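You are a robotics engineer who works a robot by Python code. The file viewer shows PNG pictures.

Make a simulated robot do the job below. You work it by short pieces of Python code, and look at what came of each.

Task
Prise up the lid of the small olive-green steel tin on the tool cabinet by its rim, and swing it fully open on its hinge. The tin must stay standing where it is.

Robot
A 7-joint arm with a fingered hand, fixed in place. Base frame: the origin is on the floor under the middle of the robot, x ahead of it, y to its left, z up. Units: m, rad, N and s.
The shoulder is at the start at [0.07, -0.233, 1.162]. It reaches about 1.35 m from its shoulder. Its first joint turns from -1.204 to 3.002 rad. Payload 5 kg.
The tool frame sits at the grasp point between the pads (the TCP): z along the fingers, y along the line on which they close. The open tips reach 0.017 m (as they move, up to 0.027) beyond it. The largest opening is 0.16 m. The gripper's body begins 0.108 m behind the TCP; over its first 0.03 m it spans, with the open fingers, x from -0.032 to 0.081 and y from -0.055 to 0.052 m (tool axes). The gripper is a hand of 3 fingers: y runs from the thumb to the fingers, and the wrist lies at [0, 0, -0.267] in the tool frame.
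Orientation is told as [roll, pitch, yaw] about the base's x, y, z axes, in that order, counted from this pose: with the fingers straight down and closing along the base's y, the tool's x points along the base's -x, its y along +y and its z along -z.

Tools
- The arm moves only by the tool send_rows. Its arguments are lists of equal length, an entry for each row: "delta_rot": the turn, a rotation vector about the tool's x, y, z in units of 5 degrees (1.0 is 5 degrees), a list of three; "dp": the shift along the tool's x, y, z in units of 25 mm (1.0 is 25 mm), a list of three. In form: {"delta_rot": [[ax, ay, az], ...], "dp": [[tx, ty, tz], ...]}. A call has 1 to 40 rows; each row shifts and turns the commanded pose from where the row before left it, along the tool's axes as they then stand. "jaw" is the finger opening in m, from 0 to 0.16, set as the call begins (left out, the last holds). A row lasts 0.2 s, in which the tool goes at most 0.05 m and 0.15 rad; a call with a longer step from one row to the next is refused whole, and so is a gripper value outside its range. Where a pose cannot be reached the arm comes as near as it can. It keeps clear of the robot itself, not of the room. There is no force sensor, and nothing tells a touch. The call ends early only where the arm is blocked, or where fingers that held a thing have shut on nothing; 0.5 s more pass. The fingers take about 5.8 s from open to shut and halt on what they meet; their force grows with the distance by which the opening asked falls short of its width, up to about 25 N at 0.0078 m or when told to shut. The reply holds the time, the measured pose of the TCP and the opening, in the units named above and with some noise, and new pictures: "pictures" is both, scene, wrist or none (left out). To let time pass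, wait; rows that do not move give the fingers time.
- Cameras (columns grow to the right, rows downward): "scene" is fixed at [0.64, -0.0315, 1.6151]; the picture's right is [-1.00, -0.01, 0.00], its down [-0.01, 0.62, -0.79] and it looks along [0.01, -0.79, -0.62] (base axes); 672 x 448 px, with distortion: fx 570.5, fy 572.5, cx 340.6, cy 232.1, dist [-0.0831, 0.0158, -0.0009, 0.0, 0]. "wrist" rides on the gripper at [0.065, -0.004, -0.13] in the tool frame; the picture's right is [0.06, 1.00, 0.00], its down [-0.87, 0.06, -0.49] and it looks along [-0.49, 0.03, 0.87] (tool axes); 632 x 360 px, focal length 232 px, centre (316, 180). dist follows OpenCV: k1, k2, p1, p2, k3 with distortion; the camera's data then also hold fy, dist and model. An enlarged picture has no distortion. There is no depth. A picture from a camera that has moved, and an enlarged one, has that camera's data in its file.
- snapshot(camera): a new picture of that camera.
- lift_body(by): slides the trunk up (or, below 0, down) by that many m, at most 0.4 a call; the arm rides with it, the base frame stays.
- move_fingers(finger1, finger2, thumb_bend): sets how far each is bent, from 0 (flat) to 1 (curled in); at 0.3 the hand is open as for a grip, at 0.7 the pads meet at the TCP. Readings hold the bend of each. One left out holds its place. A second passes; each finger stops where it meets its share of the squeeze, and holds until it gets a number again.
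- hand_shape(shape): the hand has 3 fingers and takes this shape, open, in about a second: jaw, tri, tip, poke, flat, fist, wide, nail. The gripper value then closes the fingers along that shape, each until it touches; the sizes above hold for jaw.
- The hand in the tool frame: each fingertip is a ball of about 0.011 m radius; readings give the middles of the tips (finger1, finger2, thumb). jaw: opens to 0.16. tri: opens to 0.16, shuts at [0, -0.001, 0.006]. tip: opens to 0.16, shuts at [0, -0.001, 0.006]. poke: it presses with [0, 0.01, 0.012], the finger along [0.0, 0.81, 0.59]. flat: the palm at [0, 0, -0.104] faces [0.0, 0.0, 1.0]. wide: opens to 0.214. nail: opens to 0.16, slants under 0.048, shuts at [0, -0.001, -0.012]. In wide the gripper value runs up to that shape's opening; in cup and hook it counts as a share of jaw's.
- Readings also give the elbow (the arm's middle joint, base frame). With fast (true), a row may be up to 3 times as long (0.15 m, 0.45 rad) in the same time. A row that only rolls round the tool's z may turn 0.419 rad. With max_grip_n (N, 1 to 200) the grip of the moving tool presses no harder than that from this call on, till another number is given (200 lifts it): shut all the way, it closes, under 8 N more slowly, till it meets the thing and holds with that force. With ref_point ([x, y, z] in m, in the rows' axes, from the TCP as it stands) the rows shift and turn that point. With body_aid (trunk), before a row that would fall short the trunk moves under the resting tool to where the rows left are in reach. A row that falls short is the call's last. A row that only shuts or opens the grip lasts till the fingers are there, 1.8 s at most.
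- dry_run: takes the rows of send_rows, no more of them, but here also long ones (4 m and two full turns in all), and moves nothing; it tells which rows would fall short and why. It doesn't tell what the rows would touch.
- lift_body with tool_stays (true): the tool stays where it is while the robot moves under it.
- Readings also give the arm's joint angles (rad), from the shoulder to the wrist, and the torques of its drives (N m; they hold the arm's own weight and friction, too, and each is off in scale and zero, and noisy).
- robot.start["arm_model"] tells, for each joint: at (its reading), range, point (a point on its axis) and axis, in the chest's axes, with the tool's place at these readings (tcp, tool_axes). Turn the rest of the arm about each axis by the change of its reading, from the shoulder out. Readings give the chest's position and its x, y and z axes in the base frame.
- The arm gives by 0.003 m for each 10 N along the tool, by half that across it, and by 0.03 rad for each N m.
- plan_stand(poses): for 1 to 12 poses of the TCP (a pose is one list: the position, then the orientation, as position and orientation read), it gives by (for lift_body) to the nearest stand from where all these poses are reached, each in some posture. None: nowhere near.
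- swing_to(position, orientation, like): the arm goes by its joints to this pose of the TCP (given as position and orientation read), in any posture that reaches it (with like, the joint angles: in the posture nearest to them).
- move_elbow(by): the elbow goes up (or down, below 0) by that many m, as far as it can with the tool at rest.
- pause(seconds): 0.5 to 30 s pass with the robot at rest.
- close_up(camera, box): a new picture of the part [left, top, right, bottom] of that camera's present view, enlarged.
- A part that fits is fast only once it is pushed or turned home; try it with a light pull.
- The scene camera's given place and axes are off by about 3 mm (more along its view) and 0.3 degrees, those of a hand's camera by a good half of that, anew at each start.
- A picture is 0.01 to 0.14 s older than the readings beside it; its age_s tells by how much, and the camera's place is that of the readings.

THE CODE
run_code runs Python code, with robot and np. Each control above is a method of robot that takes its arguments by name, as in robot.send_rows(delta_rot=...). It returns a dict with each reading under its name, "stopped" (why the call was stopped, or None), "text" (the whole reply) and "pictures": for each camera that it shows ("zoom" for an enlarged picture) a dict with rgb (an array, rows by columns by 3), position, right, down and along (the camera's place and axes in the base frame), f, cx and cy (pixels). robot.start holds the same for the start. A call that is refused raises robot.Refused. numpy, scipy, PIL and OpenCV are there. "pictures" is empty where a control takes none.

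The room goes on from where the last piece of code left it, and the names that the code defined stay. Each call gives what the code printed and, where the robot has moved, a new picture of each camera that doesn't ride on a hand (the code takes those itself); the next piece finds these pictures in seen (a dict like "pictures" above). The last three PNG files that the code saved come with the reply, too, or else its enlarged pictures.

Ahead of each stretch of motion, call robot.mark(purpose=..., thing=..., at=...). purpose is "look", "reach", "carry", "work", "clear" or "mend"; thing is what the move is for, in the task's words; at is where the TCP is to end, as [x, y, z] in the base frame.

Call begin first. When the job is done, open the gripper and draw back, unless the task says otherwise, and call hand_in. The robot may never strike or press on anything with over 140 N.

Request:
begin()

```text
The code runs in /workdir/runs/start0.
time: 0.0
position: [0.4227, -0.5883, 1.2199]
orientation: [0.002, 0.0, -0.001]
opening: 0.1595
shape: jaw
bend: [0.3, 0.3, 0.3]
fingertips: [[0.0147, 0.0893, 0.0067], [-0.0157, 0.0894, 0.0068], [-0.0006, -0.0921, 0.0057]]
joint angles: [0.314, 2.381, -0.037, 2.063, -1.459, 0.831, 0.391]
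joint torques: [5.66, 46.26, 12.4, -16.02, 0.14, -0.01, -0.26]
elbow: [-0.0171, -0.6222, 1.5589]
trunk travel left (down, up): [-0.552, 0.388]
chest position: [0.002, -0.0072, 1.1607]
chest axes: [[1.0, 0.0004, -0.0013], [-0.0004, 1.0, 0.0053], [0.0013, -0.0053, 1.0]]
at 0 s; pictures: scene
```

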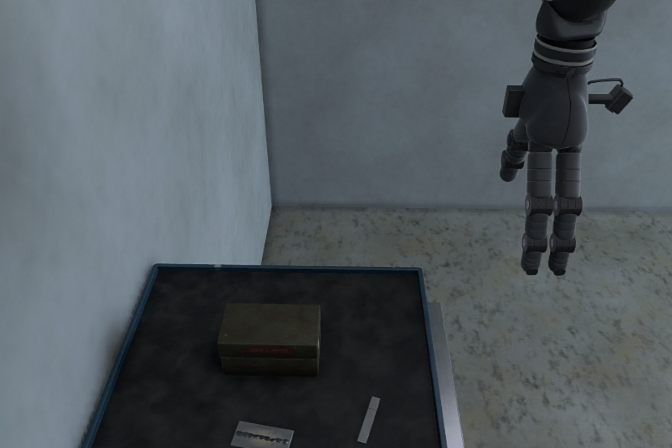

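```python
from PIL import Image
print(robot.start.keys())
print(robot.start['arm_model'])
r=robot.close_up(camera='scene',box=[200,280,340,390])
Image.fromarray(r['pictures']['zoom']['rgb']).save('a.png')
z0=r['pictures']['zoom']
print({k:v for k,v in z0.items() if k!='rgb'}, z0['rgb'].shape)
r=robot.close_up(camera='scene',box=[60,230,490,448])
Image.fromarray(r['pictures']['zoom']['rgb']).save('b.png')
r=robot.snapshot(camera='wrist')
w0=r['pictures']['wrist']
print({k:v for k,v in w0.items() if k!='rgb'})
Image.fromarray(w0['rgb']).save('c.png')
```

```text
dict_keys(['stopped', 'text', 'time', 'position', 'orientation', 'opening', 'shape', 'bend', 'fingertips', 'joint angles', 'joint torques', 'elbow', 'trunk travel left (down, up)', 'chest position', 'chest axes', 'pictures', 'arm_model'])
{'at': [0.31346, 2.38028, -0.03718, 2.0635, -1.45979, 0.83043, 0.39026], 'range': [[-1.15192, 2.96706], [-0.40143, 2.56563], [-2.56563, 2.56563], [0.03491, 2.51327], [-1.46608, 1.46608], [-2.00713, 2.00713], [-3.00197, 3.00197]], 'point': [[0.0685, -0.1391, 0.0014], [0.0685, -0.2271, 0.0018], [0.0308, -0.3427, 0.1184], [-0.0212, -0.6134, 0.4012], [0.3915, -0.5085, 0.3969], [0.4181, -0.5734, 0.334], [0.4181, -0.5739, 0.279]], 'axis': [[0.0, -1.0, 0.0053], [-0.9509, -0.0016, -0.3096], [-0.2241, -0.6862, 0.692], [-0.178, 0.7269, 0.6633], [0.2559, -0.6166, 0.7445], [0.9246, 0.3809, -0.0023], [0.0015, -0.0096, -1.0]], 'slides': [False, False, False, False, False, False, False], 'tcp': [0.4184, -0.576, 0.0673], 'tool_axes': [[-1.0, -0.0004, -0.0015], [-0.0004, 1.0, -0.0096], [0.0015, -0.0096, -1.0]]}
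{'position': array([ 0.64  , -0.0315,  1.6151]), 'right': array([-0.9999, -0.0133,  0.    ]), 'down': array([-0.0082,  0.6168, -0.7871]), 'along': array([ 0.0105, -0.787 , -0.6169]), 'f': 2292.3, 'cx': 623.0, 'cy': -192.2, 'age_s': 0.136} (448, 672, 3)
{'position': array([ 0.3577, -0.594 ,  1.3509]), 'right': array([-6.110e-02,  9.981e-01, -5.000e-04]), 'down': array([0.8698, 0.0535, 0.4905]), 'along': array([ 0.4897,  0.0296, -0.8714]), 'f': 231.5, 'cx': 316.0, 'cy': 180.0, 'age_s': 0.11}
at 0 s; pictures: a.png, b.png, c.png
```

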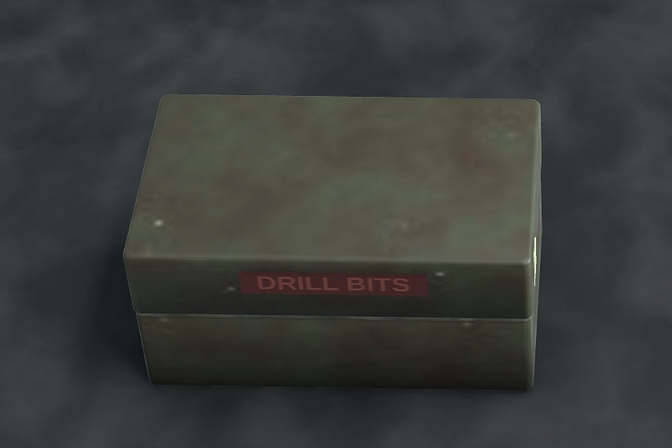

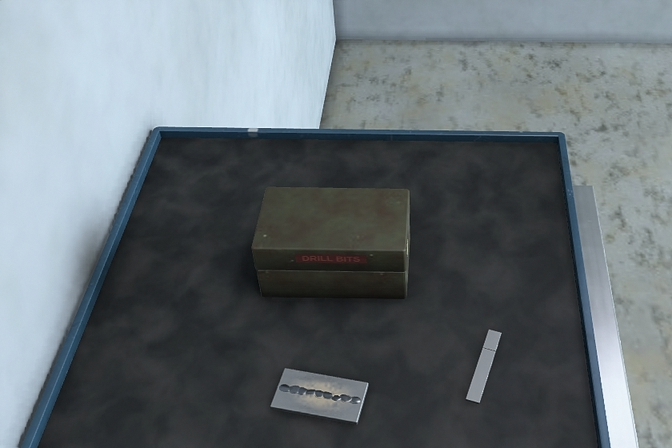

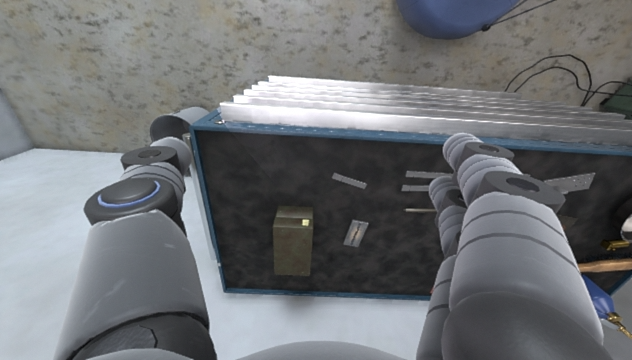

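```python
r=robot.close_up(camera='wrist',box=[240,195,345,285])
z1=r['pictures']['zoom']
Image.fromarray(z1['rgb']).save('a.png')
print({k:v for k,v in z1.items() if k!='rgb'}, z1['rgb'].shape)
r=robot.close_up(camera='scene',box=[290,310,350,380])
z2=r['pictures']['zoom']
Image.fromarray(z2['rgb']).save('b.png')
print({k:v for k,v in z2.items() if k!='rgb'}, z2['rgb'].shape)
r=robot.close_up(camera='wrist',box=[265,198,325,238])
z3=r['pictures']['zoom']
Image.fromarray(z3['rgb']).save('c.png')
print({k:v for k,v in z3.items() if k!='rgb'}, z3['rgb'].shape)
```

```text
{'position': array([ 0.3577, -0.594 ,  1.3509]), 'right': array([-6.110e-02,  9.981e-01, -5.000e-04]), 'down': array([0.8698, 0.0535, 0.4905]), 'along': array([ 0.4897,  0.0296, -0.8714]), 'f': 926.1, 'cx': 410.0, 'cy': -60.0, 'age_s': 0.11} (360, 632, 3)
{'position': array([ 0.64  , -0.0315,  1.6151]), 'right': array([-0.9999, -0.0133,  0.    ]), 'down': array([-0.0082,  0.6168, -0.7871]), 'along': array([ 0.0105, -0.787 , -0.6169]), 'f': 3618.8, 'cx': 467.4, 'cy': -493.2, 'age_s': 0.136} (448, 672, 3)
{'position': array([ 0.3577, -0.594 ,  1.3509]), 'right': array([-6.110e-02,  9.981e-01, -5.000e-04]), 'down': array([0.8698, 0.0535, 0.4905]), 'along': array([ 0.4897,  0.0296, -0.8714]), 'f': 2083.7, 'cx': 505.0, 'cy': -162.0, 'age_s': 0.11} (360, 632, 3)
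at 0 s; pictures: a.png, b.png, c.png
```

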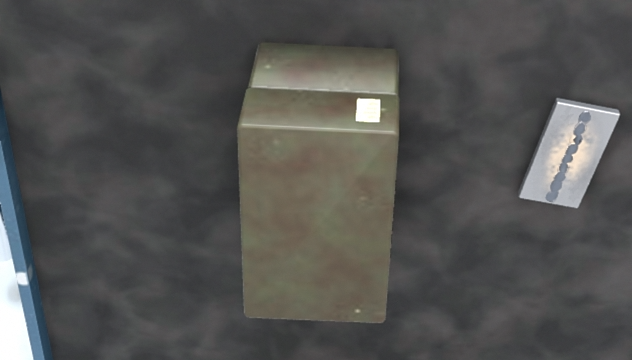

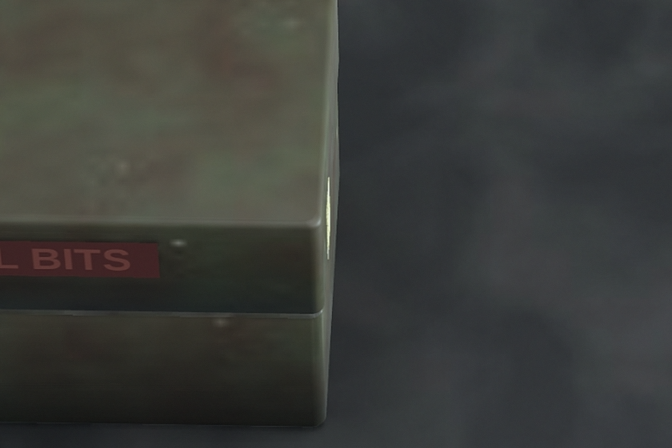

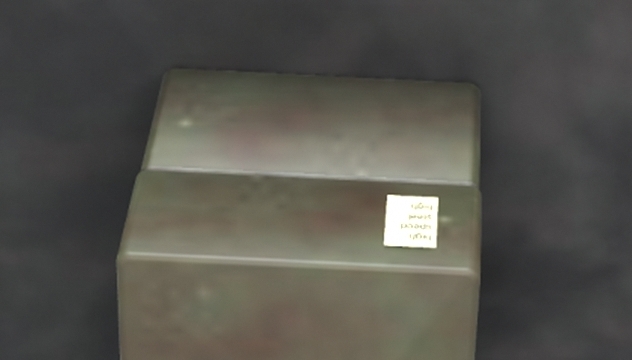

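```python
def ray(p,u,v):
    d=p['along']+p['right']*(u-p['cx'])/p['f']+p['down']*(v-p['cy'])/p.get('fy',p['f'])
    return np.array(p['position']),d/np.linalg.norm(d)
def tri(*rs):
    A=np.zeros((3,3));b=np.zeros(3)
    for o,d in rs:
        M=np.eye(3)-np.outer(d,d);A+=M;b+=M@o
    x=np.linalg.solve(A,b)
    return x,[float(np.linalg.norm(np.cross(x-o,d))) for o,d in rs]
def onpl(r,ax,val):
    o,d=r;return o+d*(val-o[ax])/d[ax]
def proj(p,X):
    d=np.array(X)-p['position'];z=d@p['along']
    return np.array([p['cx']+p['f']*(d@p['right'])/z,p['cy']+p.get('fy',p['f'])*(d@p['down'])/z])
np.set_printoptions(precision=4,suppress=True)
for n,a,b in [('x+y-',(161,95),(244,318)),('x-y-',(541,99),(238,127)),('x-y+',(531,262),(399,133)),('x+y+',(123,256),(385,323)),('dot',(158,223),(358,311)),('bot x-y+',(533,390),(398,49)),('seam x-y+',(532,319),(398,95))]:
    print(n,tri(ray(z0,*a),ray(z1,*b)))
```

```text
x+y- (array([ 0.8291, -0.6631,  0.9788]), [0.002266695916944487, 0.0022666959169448655])
x-y- (array([ 0.6814, -0.6624,  0.9789]), [0.0020925069216184995, 0.002092506921618591])
x-y+ (array([ 0.6811, -0.5794,  0.9791]), [0.0011886427849623897, 0.0011886427849622943])
x+y+ (array([ 0.8279, -0.5795,  0.9801]), [0.0013185696695847213, 0.0013185696695846077])
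dot (array([ 0.8183, -0.5959,  0.9799]), [0.0015811916670300315, 0.0015811916670301171])
bot x-y+ (array([ 0.6822, -0.5808,  0.904 ]), [0.0010593544287165622, 0.0010593544287166537])
seam x-y+ (array([ 0.6818, -0.5801,  0.9469]), [0.0014316146491826747, 0.001431614649182388])
at 0 s; pictures: none, as the robot has not moved
```

```python
from scipy.spatial.transform import Rotation as Rot
from scipy.optimize import least_squares
am=robot.start['arm_model']
R0=np.diag([-1.,1,-1])
def o2R(o): return Rot.from_euler('xyz',o).as_matrix()@R0
def R2o(R): return Rot.from_matrix(R@R0.T).as_euler('xyz')
CP=np.array(robot.start['chest position']);CA=np.array(robot.start['chest axes']).T
def fk(q,dz=0,full=False):
    R=np.eye(3);t=np.zeros(3);pts=[]
    for i in range(7):
        a=np.array(am['axis'][i]);a/=np.linalg.norm(a);p=np.array(am['point'][i])
        pts.append(CP+CA@(R@p+t)+[0,0,dz])
        Ri=Rot.from_rotvec(a*(q[i]-am['at'][i])).as_matrix()
        t=t+R@(p-Ri@p);R=R@Ri
    P=CP+CA@(R@np.array(am['tcp'])+t)+[0,0,dz];RR=CA@R@np.array(am['tool_axes']).T
    return (P,RR,pts) if full else (P,RR)
lo,hi=np.array(am['range']).T
def ik(P,R,q0,dz=0):
    def f(q):
        p,r=fk(q,dz);return np.r_[p-P,0.3*Rot.from_matrix(r@R.T).as_rotvec(),0.002*(q-q0)]
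    s=least_squares(f,np.clip(q0,lo+1e-3,hi-1e-3),bounds=(lo,hi))
    return s.x,np.linalg.norm(s.fun[:6])
q0=np.array(robot.start['joint angles'])
print(fk(q0))
def Rx(d): return Rot.from_euler('x',d,degrees=True).as_matrix()
def Rz(d): return Rot.from_euler('z',d,degrees=True).as_matrix()
H=np.array([0.755,-0.665,0.947]);G=np.array([0.755,-0.603,0.961])
for yaw in (-90,90):
    q=q0.copy();q[6]-=np.radians(yaw)
    for th in range(0,131,15):
        P=H+Rx(th)@(G-H);R=Rx(th-45)@Rz(yaw)@R0
        q,e=ik(P,R,q)
        print(yaw,th,q,round(e,4),fk(q,full=True)[2][3])
r=robot.close_up(camera='scene',box=[470,60,660,290])
Image.fromarray(r['pictures']['zoom']['rgb']).save('a.png')
r=robot.close_up(camera='wrist',box=[380,110,600,260])
Image.fromarray(r['pictures']['zoom']['rgb']).save('b.png')
r=robot.close_up(camera='scene',box=[205,325,265,385])
z4=r['pictures']['zoom']
Image.fromarray(r['pictures']['zoom']['rgb']).save('c.png')
```

```text
(array([ 0.4209, -0.5833,  1.2251]), array([[-1.    , -0.0002,  0.0015],
       [-0.0002,  1.0001, -0.0042],
       [-0.0015, -0.0042, -1.0001]]))
-90 0 [-0.8402  2.5656  0.4522  1.7542 -1.4661 -0.008   2.4282] 0.0007 [ 0.4508 -0.5262  1.4562]
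-90 15 [-0.7576  2.4308  0.4956  1.7062 -1.4016  0.1296  2.261 ] 0.0 [ 0.3953 -0.587   1.4561]
-90 30 [-0.7086  2.3133  0.528   1.6189 -1.363   0.3006  2.1008] 0.0 [ 0.3516 -0.6351  1.439 ]
-90 45 [-0.698   2.2248  0.5507  1.4963 -1.3472  0.5028  1.9468] 0.0 [ 0.325  -0.6679  1.4143]
-90 60 [-0.7291  2.1737  0.5577  1.3426 -1.3504  0.7417  1.7888] 0.0 [ 0.3177 -0.6854  1.3897]
-90 75 [-0.7997  2.1771  0.5107  1.1597 -1.3669  1.0496  1.6048] 0.0 [ 0.334  -0.6852  1.3712]
-90 90 [-0.8605  2.2519  0.2635  1.0212 -1.184   1.5109  1.5473] 0.0 [ 0.3684 -0.6642  1.3692]
-90 105 [-0.9924  2.2414  0.2195  0.8958 -0.9663  1.8482  1.6292] 0.0 [ 0.3885 -0.669   1.3247]
-90 120 [-1.1519  2.1023  0.5035  0.8343 -0.6684  1.9503  1.9781] 0.0054 [ 0.3585 -0.709   1.2532]
90 0 [-0.8401  2.5656  0.4521  1.7546 -1.4661 -0.008  -0.7131] 0.0007 [ 0.4507 -0.5262  1.4563]
90 15 [-0.7574  2.4307  0.4955  1.7066 -1.4016  0.1296 -0.8804] 0.0 [ 0.3952 -0.587   1.4561]
90 30 [-0.7083  2.3131  0.5278  1.6193 -1.363   0.3005 -1.0406] 0.0 [ 0.3515 -0.6351  1.439 ]
90 45 [-0.6976  2.2246  0.5505  1.4968 -1.3472  0.5027 -1.1946] 0.0 [ 0.3249 -0.6679  1.4143]
90 60 [-0.7287  2.1735  0.5575  1.3431 -1.3504  0.7416 -1.3526] 0.0 [ 0.3175 -0.6855  1.3897]
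90 75 [-0.7993  2.1768  0.5106  1.1603 -1.3668  1.0493 -1.5365] 0.0 [ 0.3338 -0.6853  1.3712]
90 90 [-0.8601  2.2516  0.2636  1.0217 -1.1842  1.5105 -1.5943] 0.0 [ 0.3682 -0.6643  1.3692]
90 105 [-0.9919  2.2412  0.2194  0.8964 -0.9664  1.8479 -1.5124] 0.0 [ 0.3883 -0.6691  1.3248]
90 120 [-1.1519  2.1024  0.5032  0.8343 -0.6686  1.9507 -1.1639] 0.0053 [ 0.3586 -0.709   1.2532]
at 0 s; pictures: a.png, b.png, c.png
```

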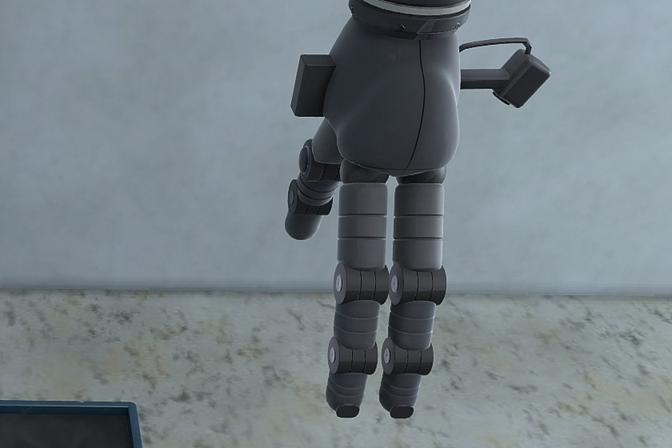

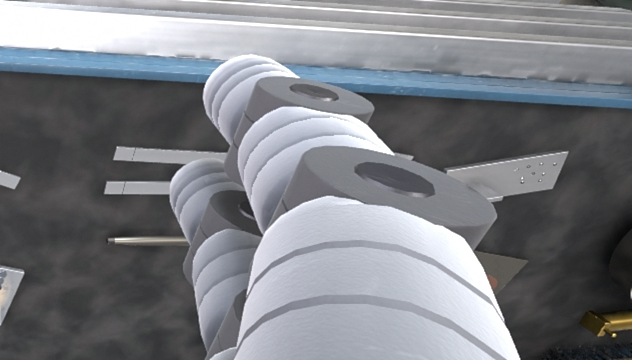

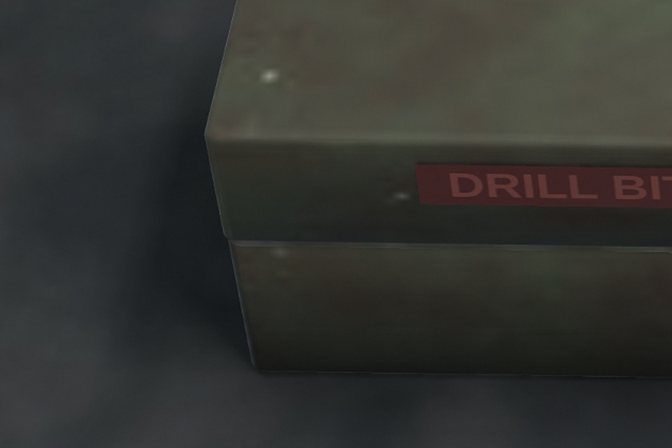

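```python
za=robot.close_up(camera='scene',box=[470,60,660,290])['pictures']['zoom']
zb=robot.close_up(camera='wrist',box=[380,110,600,260])['pictures']['zoom']
zc=robot.close_up(camera='wrist',box=[50,95,270,245])['pictures']['zoom']
Image.fromarray(zc['rgb']).save('a.png')
P=np.array(robot.start['position']);R=o2R(robot.start['orientation'])
def intool(r,P,R): return R.T@(r[0]-P),R.T@r[1]
for uv in [(318,92),(395,180)]: print('f1',onpl(intool(ray(zb,*uv),P,R),0,0.028))
print('tip1',onpl(intool(ray(zb,255,92),P,R),0,0.015))
for uv in [(332,356),(339,284)]: print('f2',onpl(intool(ray(za,*uv),P,R),0,-0.028))
for uv in [(148,155),(128,192)]: print('th',onpl(intool(ray(w0,*uv),P,R),0,0.014))
def rows_from(P,R,poses):
    dp=[];dr=[]
    for p,r in poses:
        dp.append((R.T@(p-P)/0.025).tolist());dr.append((np.degrees(Rot.from_matrix(R.T@r).as_rotvec())/5).tolist());P,R=p,r
    return dict(dp=dp,delta_rot=dr)
def line(P,R,P1,R1,n,ease=True):
    rv=Rot.from_matrix(R.T@R1).as_rotvec();out=[]
    for i in range(1,n+1):
        s=i/n
        if ease: s=0.5*s+0.5*(3*s*s-2*s**3)
        out.append((P+(np.array(P1)-P)*s,R@Rot.from_rotvec(rv*s).as_matrix()))
    return out
P1=np.array([0.745,-0.665,1.09]);R1=Rz(90)@R0
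for tilt in (35,45):
    Rg=Rx(-tilt)@R1
    poses=line(P,R,P1,R1,12)+line(P1,R1,G,Rg,8)+[(H+Rx(th)@(G-H),Rx(th)@Rg) for th in range(8,129,8)]
    print(robot.dry_run(**rows_from(P,R,poses))['text'])
s0=robot.start['pictures']['scene']
print({k:v for k,v in s0.items() if k!='rgb'})
for uv in [(155,265),(422,268),(87,447)]: print(onpl(ray(s0,*uv),2,0.92))
print(onpl(ray(s0,272,207),2,0),onpl(ray(s0,262,262),2,0))
```

```text
f1 [ 0.028   0.083  -0.0236]
f1 [ 0.028   0.0698 -0.0605]
tip1 [0.015  0.0944 0.011 ]
f2 [-0.028   0.0871 -0.0142]
f2 [-0.028   0.0715 -0.0522]
th [ 0.014  -0.0867 -0.0243]
th [ 0.014  -0.0734 -0.0575]
would fall short: row 35, 36 (row 35: joint 1, 6 at its end (1 is at the shoulder); short by 0.01 m and 0.14 rad; another posture of the arm reaches the last pose; with body_aid the robot looks for a place from which the rows are in reach)
fingertips at the last pose, as now bent (base frame): [[0.663, -0.706, 0.975], [0.663, -0.708, 1.005], [0.845, -0.709, 0.99]]
would fall short: row 36 (row 36: joint 1, 6 at its end (1 is at the shoulder); short by 0.01 m and 0.14 rad; another posture of the arm reaches the last pose; with body_aid the robot looks for a place from which the rows are in reach)
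fingertips at the last pose, as now bent (base frame): [[0.663, -0.708, 0.974], [0.663, -0.704, 1.004], [0.845, -0.708, 0.989]]
{'position': array([ 0.64  , -0.0315,  1.6151]), 'right': array([-0.9999, -0.0133,  0.    ]), 'down': array([-0.0082,  0.6168, -0.7871]), 'along': array([ 0.0105, -0.787 , -0.6169]), 'f': 570.5, 'cx': 340.6, 'cy': 232.1, 'fy': 572.5, 'dist': array([-0.0831,  0.0158, -0.0009,  0.    ,  0.    ]), 'model': 'radial', 'age_s': 0.136}
[ 0.992  -0.8159  0.92  ]
[ 0.5016 -0.8142  0.92  ]
[ 0.9843 -0.4502  0.92  ]
[ 1.0035 -2.2846  0.    ] [ 1.0029 -1.8796  0.    ]
at 0 s; pictures: scene, a.png
```

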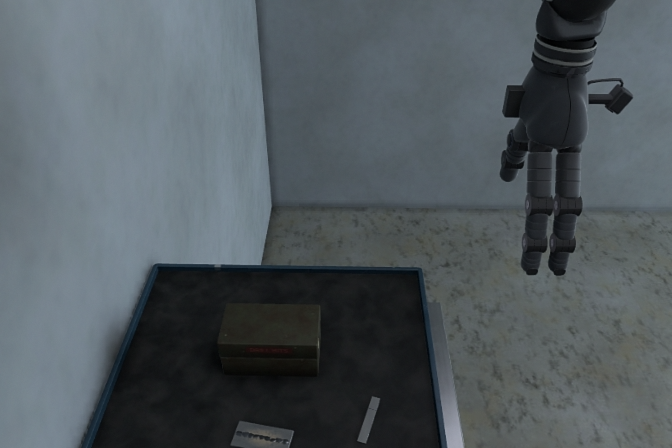

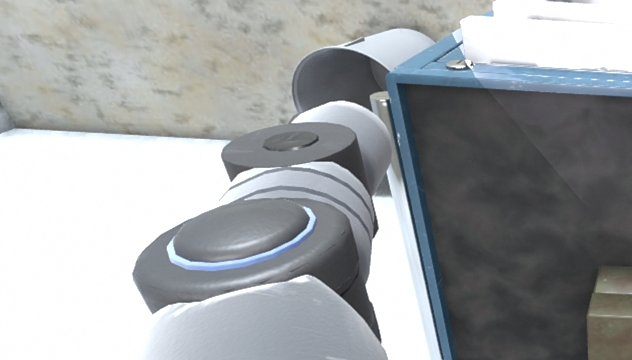

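```python
P1=np.array([0.752,-0.662,1.06]);R1=Rz(90)@R0
robot.mark(purpose='reach',thing='lid of the olive-green steel tin',at=P1.tolist())
r=robot.send_rows(**rows_from(P,R,line(P,R,P1,R1,14)),pictures='wrist')
print(r['text'])
Pc,Rc=P1,R1
w1=r['pictures']['wrist'];Image.fromarray(w1['rgb']).save('a.png')
c=proj(w1,[0.755,-0.64,0.96]);print(c)
z5=robot.close_up(camera='wrist',box=[c[0]-115,c[1]-70,c[0]+115,c[1]+80])['pictures']['zoom'];Image.fromarray(z5['rgb']).save('b.png')
z6=robot.close_up(camera='scene',box=[160,170,370,330])['pictures']['zoom'];Image.fromarray(z6['rgb']).save('c.png')
```

```text
time: 4.1
position: [0.7493, -0.6605, 1.0622]
orientation: [-0.002, -0.001, 1.57]
opening: 0.1596
shape: jaw
bend: [0.3, 0.3, 0.3]
fingertips: [[0.0145, 0.0907, 0.0059], [-0.0154, 0.0898, 0.006], [-0.0006, -0.0921, 0.0057]]
joint angles: [-0.508, 2.409, 0.188, 1.484, -1.131, 0.74, -1.178]
joint torques: [26.29, 45.94, 12.29, -15.99, 0.18, 0.04, -0.3]
elbow: [0.3063, -0.6062, 1.5127]
joints allow a turn about the tool's z of: [4.189, -1.92]
trunk travel left (down, up): [-0.552, 0.388]
chest position: [0.0042, -0.0051, 1.1614]
chest axes: [[1.0, 0.0001, -0.0036], [-0.0001, 1.0, 0.0054], [0.0036, -0.0054, 1.0]]
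[308.8712 143.2122]
at 4 s; pictures: scene, a.png, b.png, c.png
```

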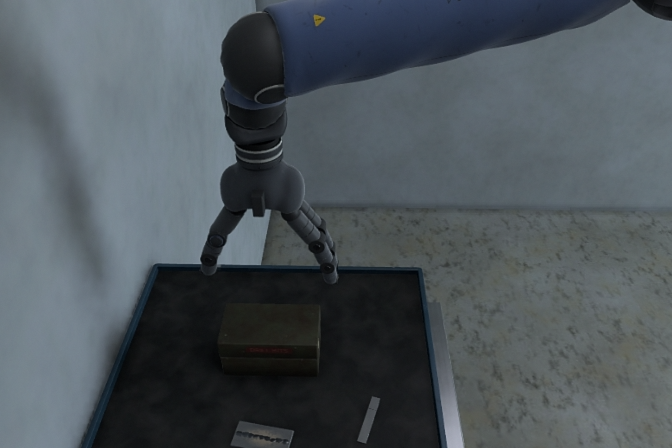

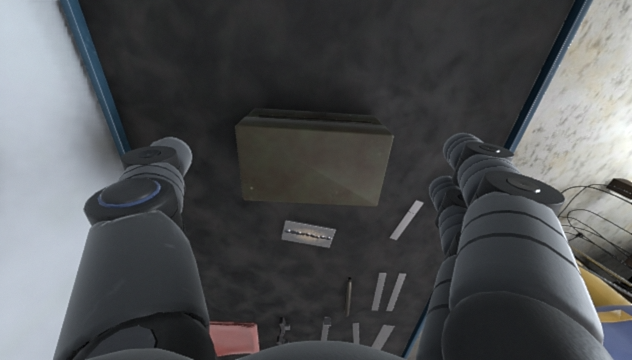

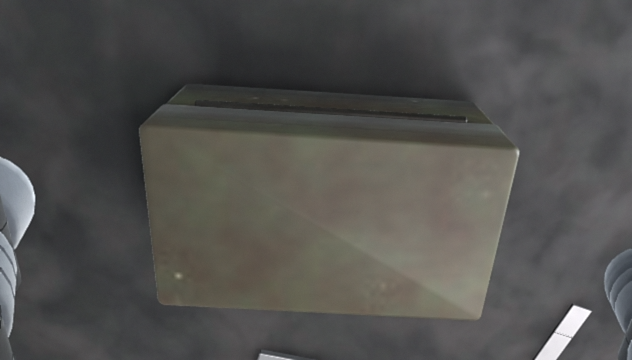

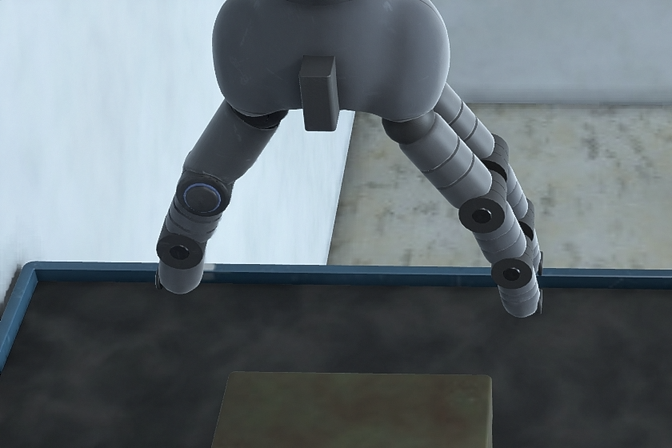

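```python
z7=robot.close_up(camera='wrist',box=[225,95,305,140])['pictures']['zoom'];Image.fromarray(z7['rgb']).resize((1264,720),Image.BICUBIC).save('a.png')
z8=robot.close_up(camera='wrist',box=[325,100,405,145])['pictures']['zoom'];Image.fromarray(z8['rgb']).resize((1264,720),Image.BICUBIC).save('b.png')
z9=robot.close_up(camera='wrist',box=[220,100,410,212])['pictures']['zoom'];Image.fromarray(z9['rgb']).resize((1264,720),Image.BICUBIC).save('c.png')
for n,a,b,c in [('x+y-',(161,95),(244,318),(139,126)),('x-y-',(541,99),(238,127),(519,150)),('x-y+',(531,262),(399,133),(481,320)),('x+y+',(123,256),(385,323),(158,304)),('dot',(158,223),(358,311),(178,275))]:
    print(n,tri(ray(z0,*a),ray(z1,*b),ray(z5,*c)),tri(ray(z1,*b),ray(z5,*c))[0],tri(ray(z0,*a),ray(z5,*c))[0])
for z in (z5,z7,z8,z9): print(z['position'],z['along'])
```

```text
x+y- (array([ 0.8263, -0.6613,  0.9808]), [0.002450239206221756, 0.0033179042186565985, 0.002350631261080417]) [ 0.8218 -0.6629  0.9872] [ 0.8262 -0.6598  0.9788]
x-y- (array([ 0.6785, -0.6609,  0.9824]), [0.0035164190504191825, 0.0026033590857093805, 0.002758145721448299]) [ 0.677  -0.6623  0.9866] [ 0.6776 -0.6597  0.9807]
x-y+ (array([ 0.678 , -0.5787,  0.9824]), [0.003411008654653148, 0.0019060584635564588, 0.0033327771877136388]) [ 0.676  -0.5807  0.986 ] [ 0.6773 -0.5775  0.9814]
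x+y+ (array([ 0.8257, -0.5785,  0.9818]), [0.001742357369862027, 0.002184160706636207, 0.0018623597395316888]) [ 0.8227 -0.5805  0.9856] [ 0.8255 -0.5771  0.9809]
dot (array([ 0.8158, -0.5947,  0.9817]), [0.002068033330270632, 0.0025151991306555177, 0.0021549334289408697]) [ 0.8125 -0.5968  0.9861] [ 0.8155 -0.5931  0.9805]
[ 0.7534 -0.7271  1.1931] [-0.0328  0.4907 -0.8707]
[ 0.7534 -0.7271  1.1931] [-0.0328  0.4907 -0.8707]
[ 0.7534 -0.7271  1.1931] [-0.0328  0.4907 -0.8707]
[ 0.7534 -0.7271  1.1931] [-0.0328  0.4907 -0.8707]
at 4 s; pictures: a.png, b.png, c.png
```

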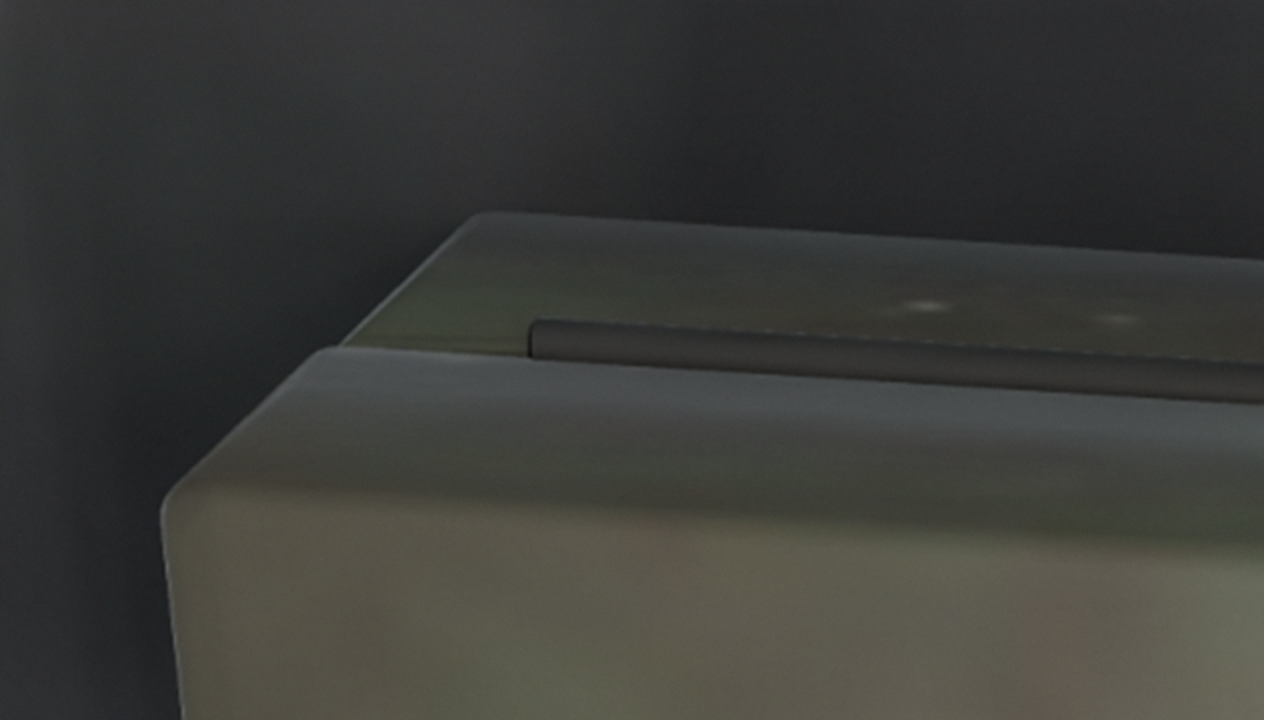

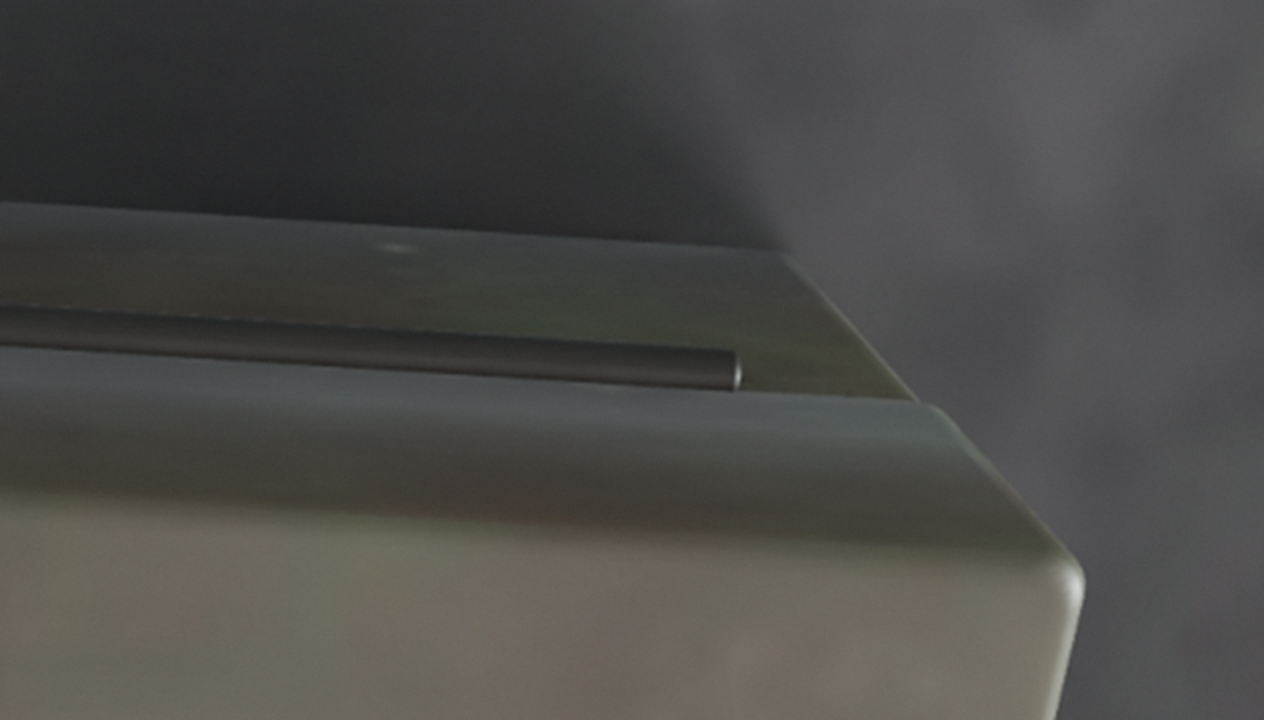

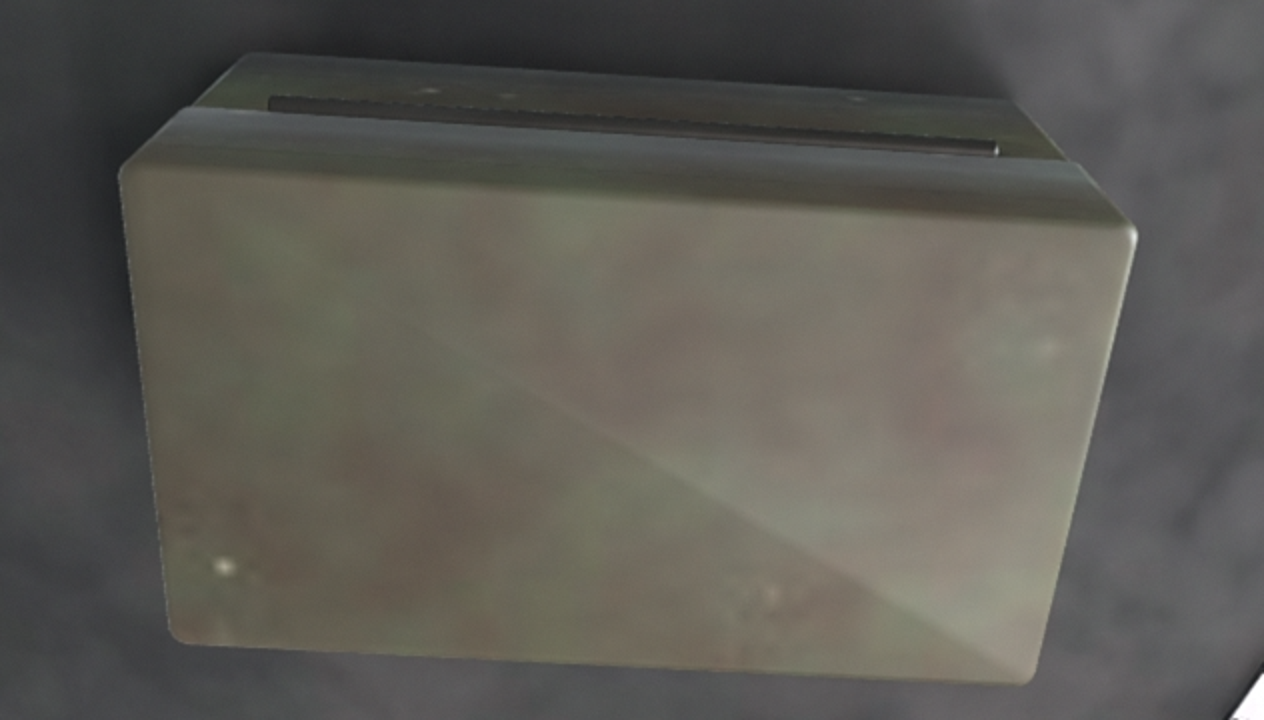

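```python
import cv2
def sphere_outline(p,C,rad,n=60):
    d=C-p['position'];L=np.linalg.norm(d);d=d/L
    a=np.cross(d,[0.3,0.5,0.8]);a/=np.linalg.norm(a);b=np.cross(d,a)
    s=rad/L;c=np.sqrt(1-s*s)
    return np.array([proj(p,p['position']+d*c+s*(a*np.cos(t)+b*np.sin(t))) for t in np.linspace(0,2*np.pi,n)])
def overlay(p,rd,sc=2,gam=0.7):
    im=cv2.resize(((p['rgb']/255.)**gam*255).astype(np.uint8),None,fx=sc,fy=sc,interpolation=cv2.INTER_CUBIC)
    P=np.array(rd['position']);R=o2R(rd['orientation'])
    for t,rad in zip(rd['fingertips'],(0.0105,0.0105,0.0118)):
        for u in sphere_outline(p,P+R@np.array(t),rad):
            if np.all(np.abs(u)<5000): cv2.circle(im,(int(round(u[0]*sc)),int(round(u[1]*sc))),1,(255,0,0),-1)
    return im
r1=r
zs=robot.close_up(camera='scene',box=[190,215,350,300])['pictures']['zoom']
zw=robot.close_up(camera='wrist',box=[415,120,525,215])['pictures']['zoom']
zt=robot.close_up(camera='wrist',box=[110,120,220,195])['pictures']['zoom']
Image.fromarray(overlay(zs,r1)).save('a.png')
Image.fromarray(np.vstack([overlay(zw,r1),overlay(zt,r1)])).save('b.png')
Image.fromarray(overlay(za,robot.start)).save('c.png')
```

```text
at 4 s; pictures: a.png, b.png, c.png
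```

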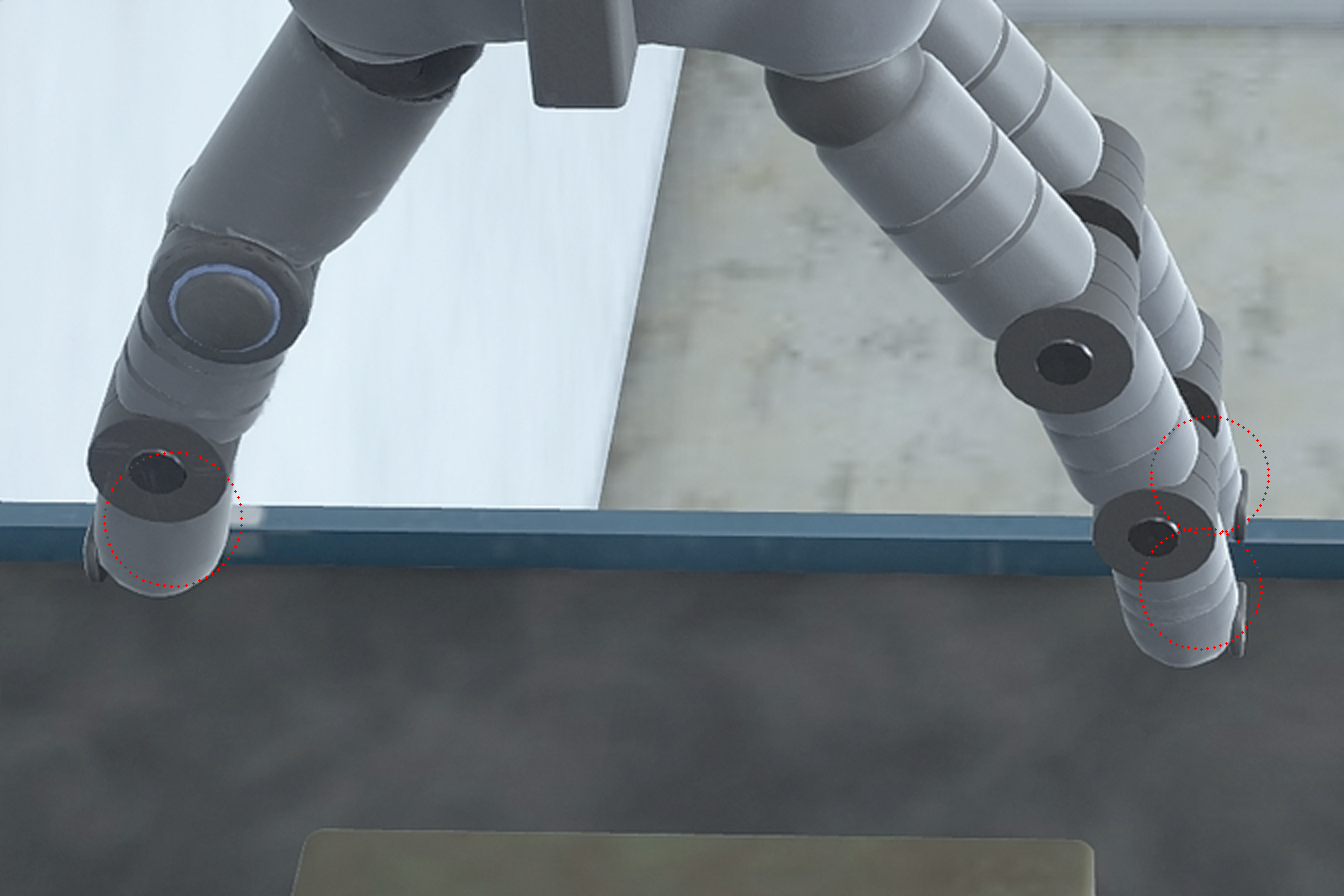

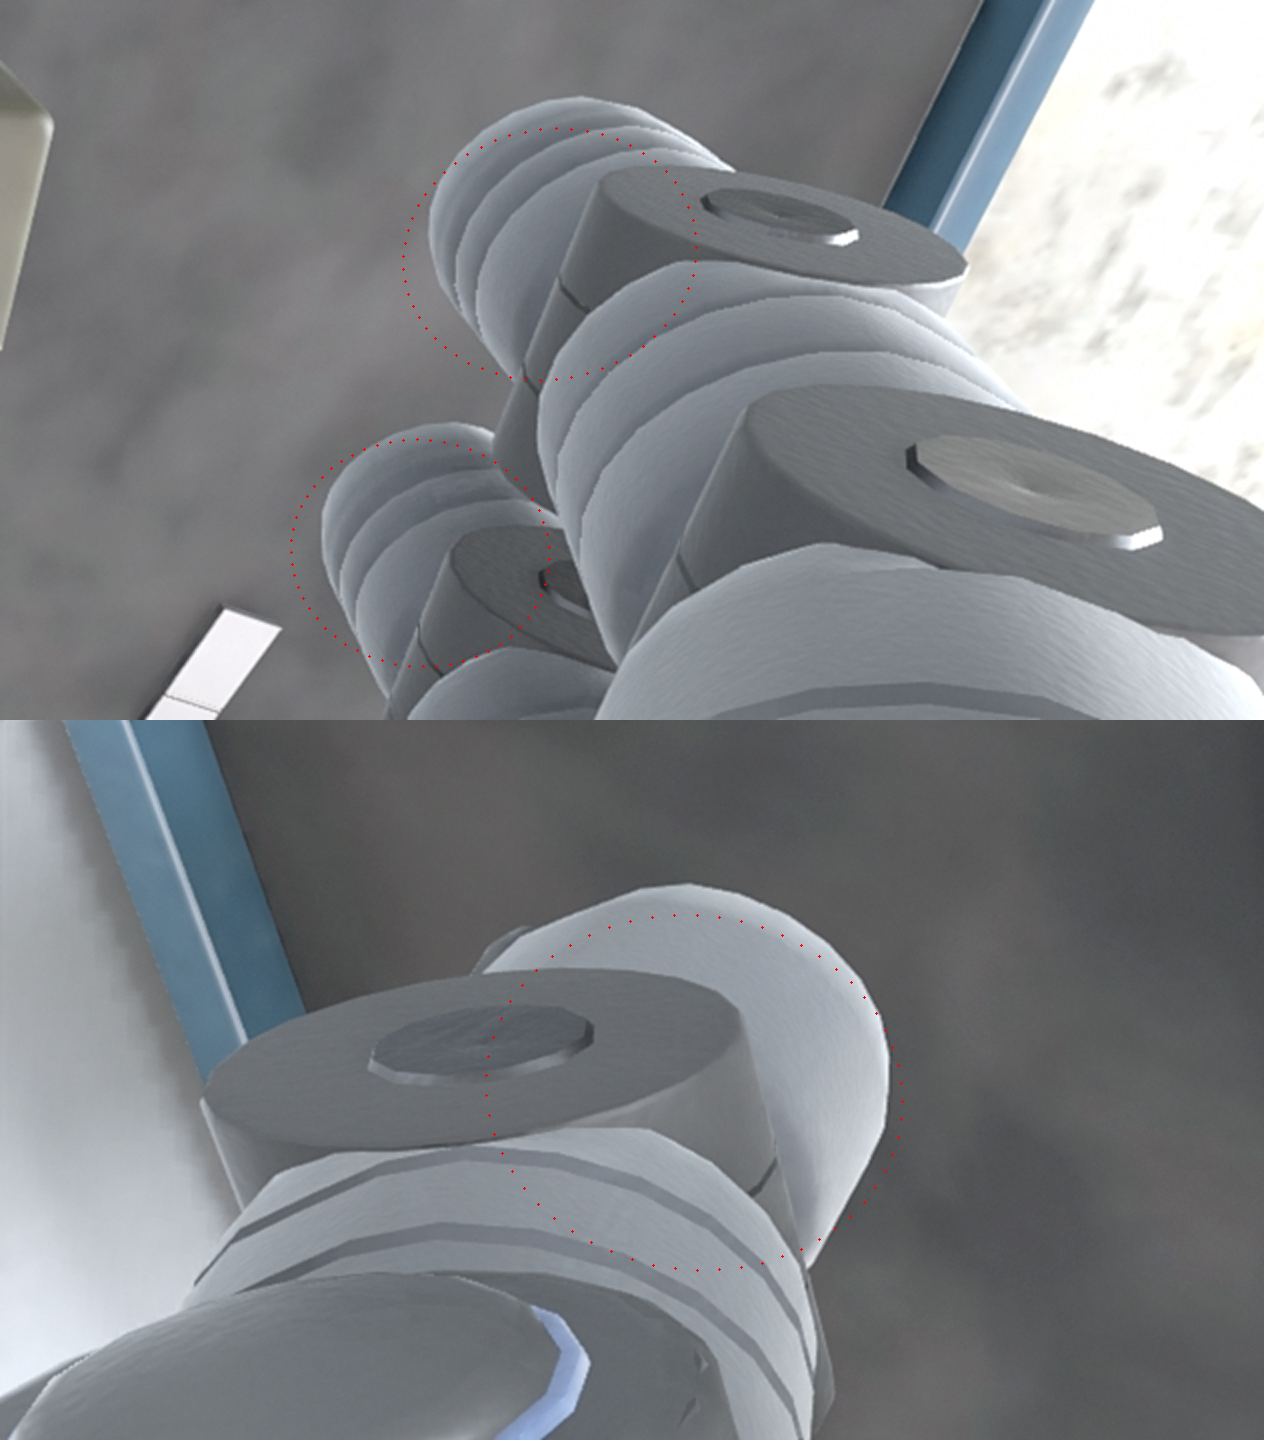

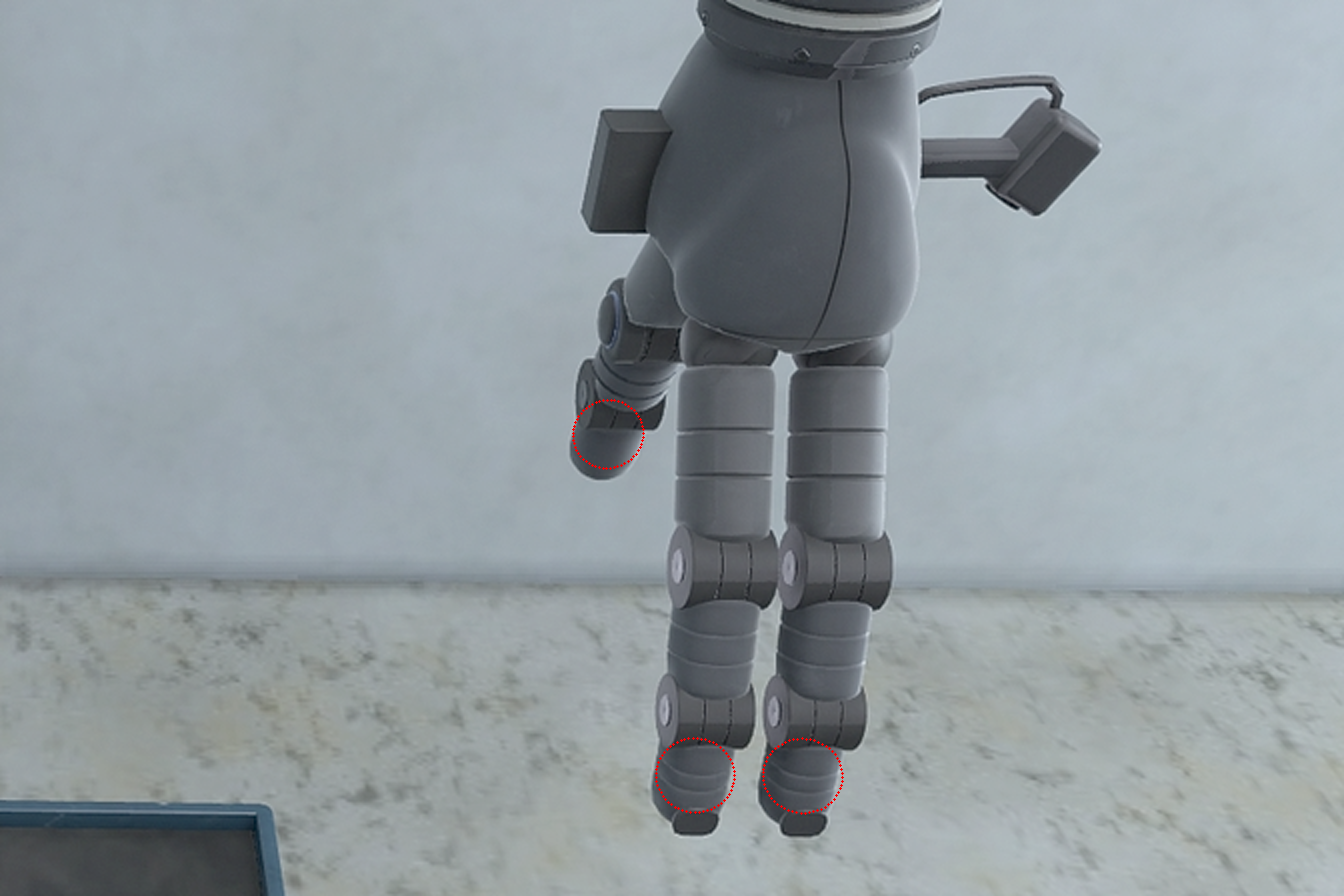

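```python
def adj(p,e):
    M=np.c_[p['right'],p['down'],p['along']];q=dict(p)
    M2=M@Rot.from_rotvec(e[3:6]).as_matrix()
    q['position']=p['position']+M@e[:3];q['right'],q['down'],q['along']=M2.T;return q
def tipw(rd,i): return np.array(rd['position'])+o2R(rd['orientation'])@np.array(rd['fingertips'][i])
def boxpt(b,sx,sy,lev):
    cx,cy,yaw,L,W,zt_,zs_,zb_=b
    o=0.0015 if lev==2 else 0
    return np.array([cx,cy,0])+Rz(np.degrees(yaw))@np.array([sx*(L/2-o),sy*(W/2-o),[zt_,zs_,zb_][lev]])
obs=[(z0,0,(1,-1,0),(161,93.5)),(z0,0,(-1,-1,0),(542,98)),(z0,0,(-1,1,0),(532,263)),(z0,0,(1,1,0),(122,256)),(z0,0,(-1,1,1),(532,320)),(z0,0,(1,1,1),(133,314)),(z0,0,(-1,1,2),(533,391)),(z0,0,(1,1,2),(150,385)),
(z1,1,(1,-1,0),(244,318.5)),(z1,1,(-1,-1,0),(237,126)),(z1,1,(-1,1,0),(399.5,132)),(z1,1,(1,1,0),(385,323.5)),(z3,1,(-1,1,2),(481,82)),(z3,1,(-1,-1,2),(163,67)),(z3,1,(-1,-1,1),(138,169)),(z3,1,(-1,1,1),(481,184)),
(z9,2,(1,-1,0),(116/2,172/2)),(z9,2,(-1,-1,0),(1141/2,231/2)),(z9,2,(-1,1,0),(1034/2,685/2)),(z9,2,(1,1,0),(171/2,643/2)),(z9,2,(1,-1,1),(183/2,106/2)),(z9,2,(-1,-1,1),(1077/2,160/2)),(z9,2,(1,-1,2),(247/2,51/2)),(z9,2,(-1,-1,2),(1012/2,98/2))]
tobs=[(zs,0,tipw(r1,2),(80.5,265)),(zs,0,tipw(r1,1),(591,303.5)),(za,0,tipw(robot.start,2),(302.5,222.5)),(za,0,tipw(robot.start,1),(345.5,392.5)),(za,0,tipw(robot.start,0),(399.5,392.5)),
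(zw,3,tipw(r1,0),proj(zw,tipw(r1,0))+[12,-15]),(zw,3,tipw(r1,1),proj(zw,tipw(r1,1))+[15,-8]),(zt,3,tipw(r1,2),proj(zt,tipw(r1,2))+[-6,-15])]
def res(x):
    b=x[:8];es=x[8:14];ew=x[14:20];e1=x[20:26];e2=x[26:32]
    E=[es,ew+e1,ew+e2,ew];out=[]
    for p,k,c,uv in obs:
        X=boxpt(b,*c);out+=list((proj(adj(p,E[k]),X)-uv)/p['f']*((X-p['position'])@p['along'])/0.0004)
    for p,k,X,uv in tobs:
        out+=list((proj(adj(p,E[k]),X)-uv)/p['f']*((X-p['position'])@p['along'])/0.001)
    out+=list(es/[.003,.003,.005,.005,.005,.005])+list(ew/[.0018,.0018,.003,.003,.003,.003])+list(e1/([.0006]*3+[.002]*3))+list(e2/([.0006]*3+[.002]*3))
    return np.array(out)
x0=np.r_[0.752,-0.62,0,0.148,0.085,0.98,0.947,0.904,np.zeros(24)]
s=least_squares(res,x0,x_scale=0.001);sd=np.sqrt(np.diag(np.linalg.inv(s.jac.T@s.jac)))
print(s.x[:8],sd[:8]);print(s.x[8:].reshape(4,6));print(s.fun.round(1))
B=s.x[:8];ES=s.x[8:14];EW=s.x[14:20]
P=np.array(r1['position']);R=o2R(r1['orientation'])
for n,uv,xx in [('f2 dist',(1152,536),-0.028),('f2 dist inner',(1093,536),-0.027),('f2 mid',(1063,361),-0.029),('th dist',(157,471),-0.015),('th inner',(228,471),-0.014),('th mid',(226,302),-0.017)]:
    print(n,onpl(intool(ray(adj(zs,ES),uv[0]/2,uv[1]/2),P,R),0,xx))
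```

```text
[ 0.7502 -0.6186  0.0014  0.1463  0.0825  0.9848  0.9532  0.9104] [0.0006 0.0007 0.0023 0.0004 0.0003 0.0009 0.001  0.0011]
[[ 0.0003  0.001   0.0019  0.0049  0.0021 -0.0054]
 [-0.0014  0.0009  0.0023 -0.0025  0.0038  0.0011]
 [ 0.0005 -0.0004  0.0005  0.0023  0.0036 -0.0005]
 [-0.0003 -0.0001 -0.0006 -0.0025 -0.0011  0.0008]]
[ 0.5 -1.3 -0.7 -0.7 -0.3 -0.6 -0.4  0.5  1.2  0.2 -0.3  0.5 -1.3  0.4
  1.6  0.8  0.5  0.   0.3 -0.6 -0.1  0.9  0.3  0.3 -3.2  0.1  3.   0.4
 -0.6 -1.   0.4 -0.5  0.7 -2.9 -0.3 -2.5 -1.5  0.4  0.5  0.8 -2.4  0.
  2.2  0.3  0.   1.8  0.4  2.  -0.7  0.2  0.8 -0.2 -0.2 -0.1 -0.1  0.3
 -0.2  0.6  0.   0.9 -0.9  0.2 -0.   0.6  0.1  0.3  0.4  1.   0.4 -1.1
 -0.8  0.5  0.8 -0.8  1.3  0.4  0.9 -0.7  0.8  1.2  1.8 -0.3 -0.5 -0.1
 -1.  -1.2 -0.5  0.4]
f2 dist [-0.028   0.0844 -0.021 ]
f2 dist inner [-0.027   0.0744 -0.0199]
f2 mid [-0.029   0.0702 -0.0595]
th dist [-0.015  -0.0856 -0.0207]
th inner [-0.014  -0.0738 -0.0201]
th mid [-0.017  -0.0686 -0.0594]
at 4 s; pictures: none, as the robot has not moved
```

```python
Rg=Rx(-45)@R1
Pp=np.array([0.7502,-0.590,0.996])
robot.mark(purpose='reach',thing="rim of the tin's lid",at=[0.7502,-0.589,0.971])
robot.hand_shape(shape='wide')
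r=robot.send_rows(**rows_from(P,R1,line(P,R1,Pp,Rg,10)),jaw=0.178,pictures='wrist')
r2=r;print(r['text'])
w2=r['pictures']['wrist']
def drawbox(p,e,b,sc=2,gam=0.7):
    im=cv2.resize(((p['rgb']/255.)**gam*255).astype(np.uint8),None,fx=sc,fy=sc,interpolation=cv2.INTER_CUBIC)
    q=adj(p,e)
    for sx in (-1,1):
        for sy in (-1,1):
            for l in range(3):
                u=proj(q,boxpt(b,sx,sy,l))*sc;cv2.circle(im,(int(round(u[0])),int(round(u[1]))),2,(255,0,0),-1)
    return im
Image.fromarray(drawbox(w2,EW,B)).save('a.png')
z10=robot.close_up(camera='scene',box=[170,260,380,400])['pictures']['zoom'];Image.fromarray(drawbox(z10,ES,B)).save('b.png')
```

```text
time: 7.5
position: [0.7496, -0.5957, 1.0]
orientation: [-0.006, 0.739, 1.572]
opening: 0.1757
shape: wide
bend: [0.23, 0.23, 0.21]
fingertips: [[0.0149, 0.0999, 0.0002], [-0.0147, 0.1001, 0.0009], [-0.0003, -0.1003, 0.0002]]
joint angles: [-0.75, 2.56, 0.449, 1.785, -1.468, 0.052, -0.745]
joint torques: [30.57, 25.43, 10.82, -12.21, -2.32, -0.74, -0.28]
elbow: [0.4215, -0.5304, 1.488]
out of reach, approached as far as the arm can: row 10 (row 10: joint 2, 5 at its end (1 is at the shoulder); short by 0.006 m and 0.052 rad)
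joints allow a turn about the tool's z of: [3.665, -2.094]
trunk travel left (down, up): [-0.552, 0.388]
chest position: [0.0056, -0.0043, 1.1615]
chest axes: [[1.0, 0.0001, -0.0041], [-0.0001, 1.0, 0.0044], [0.0041, -0.0044, 1.0]]
at 7 s; pictures: scene, a.png, b.png
```

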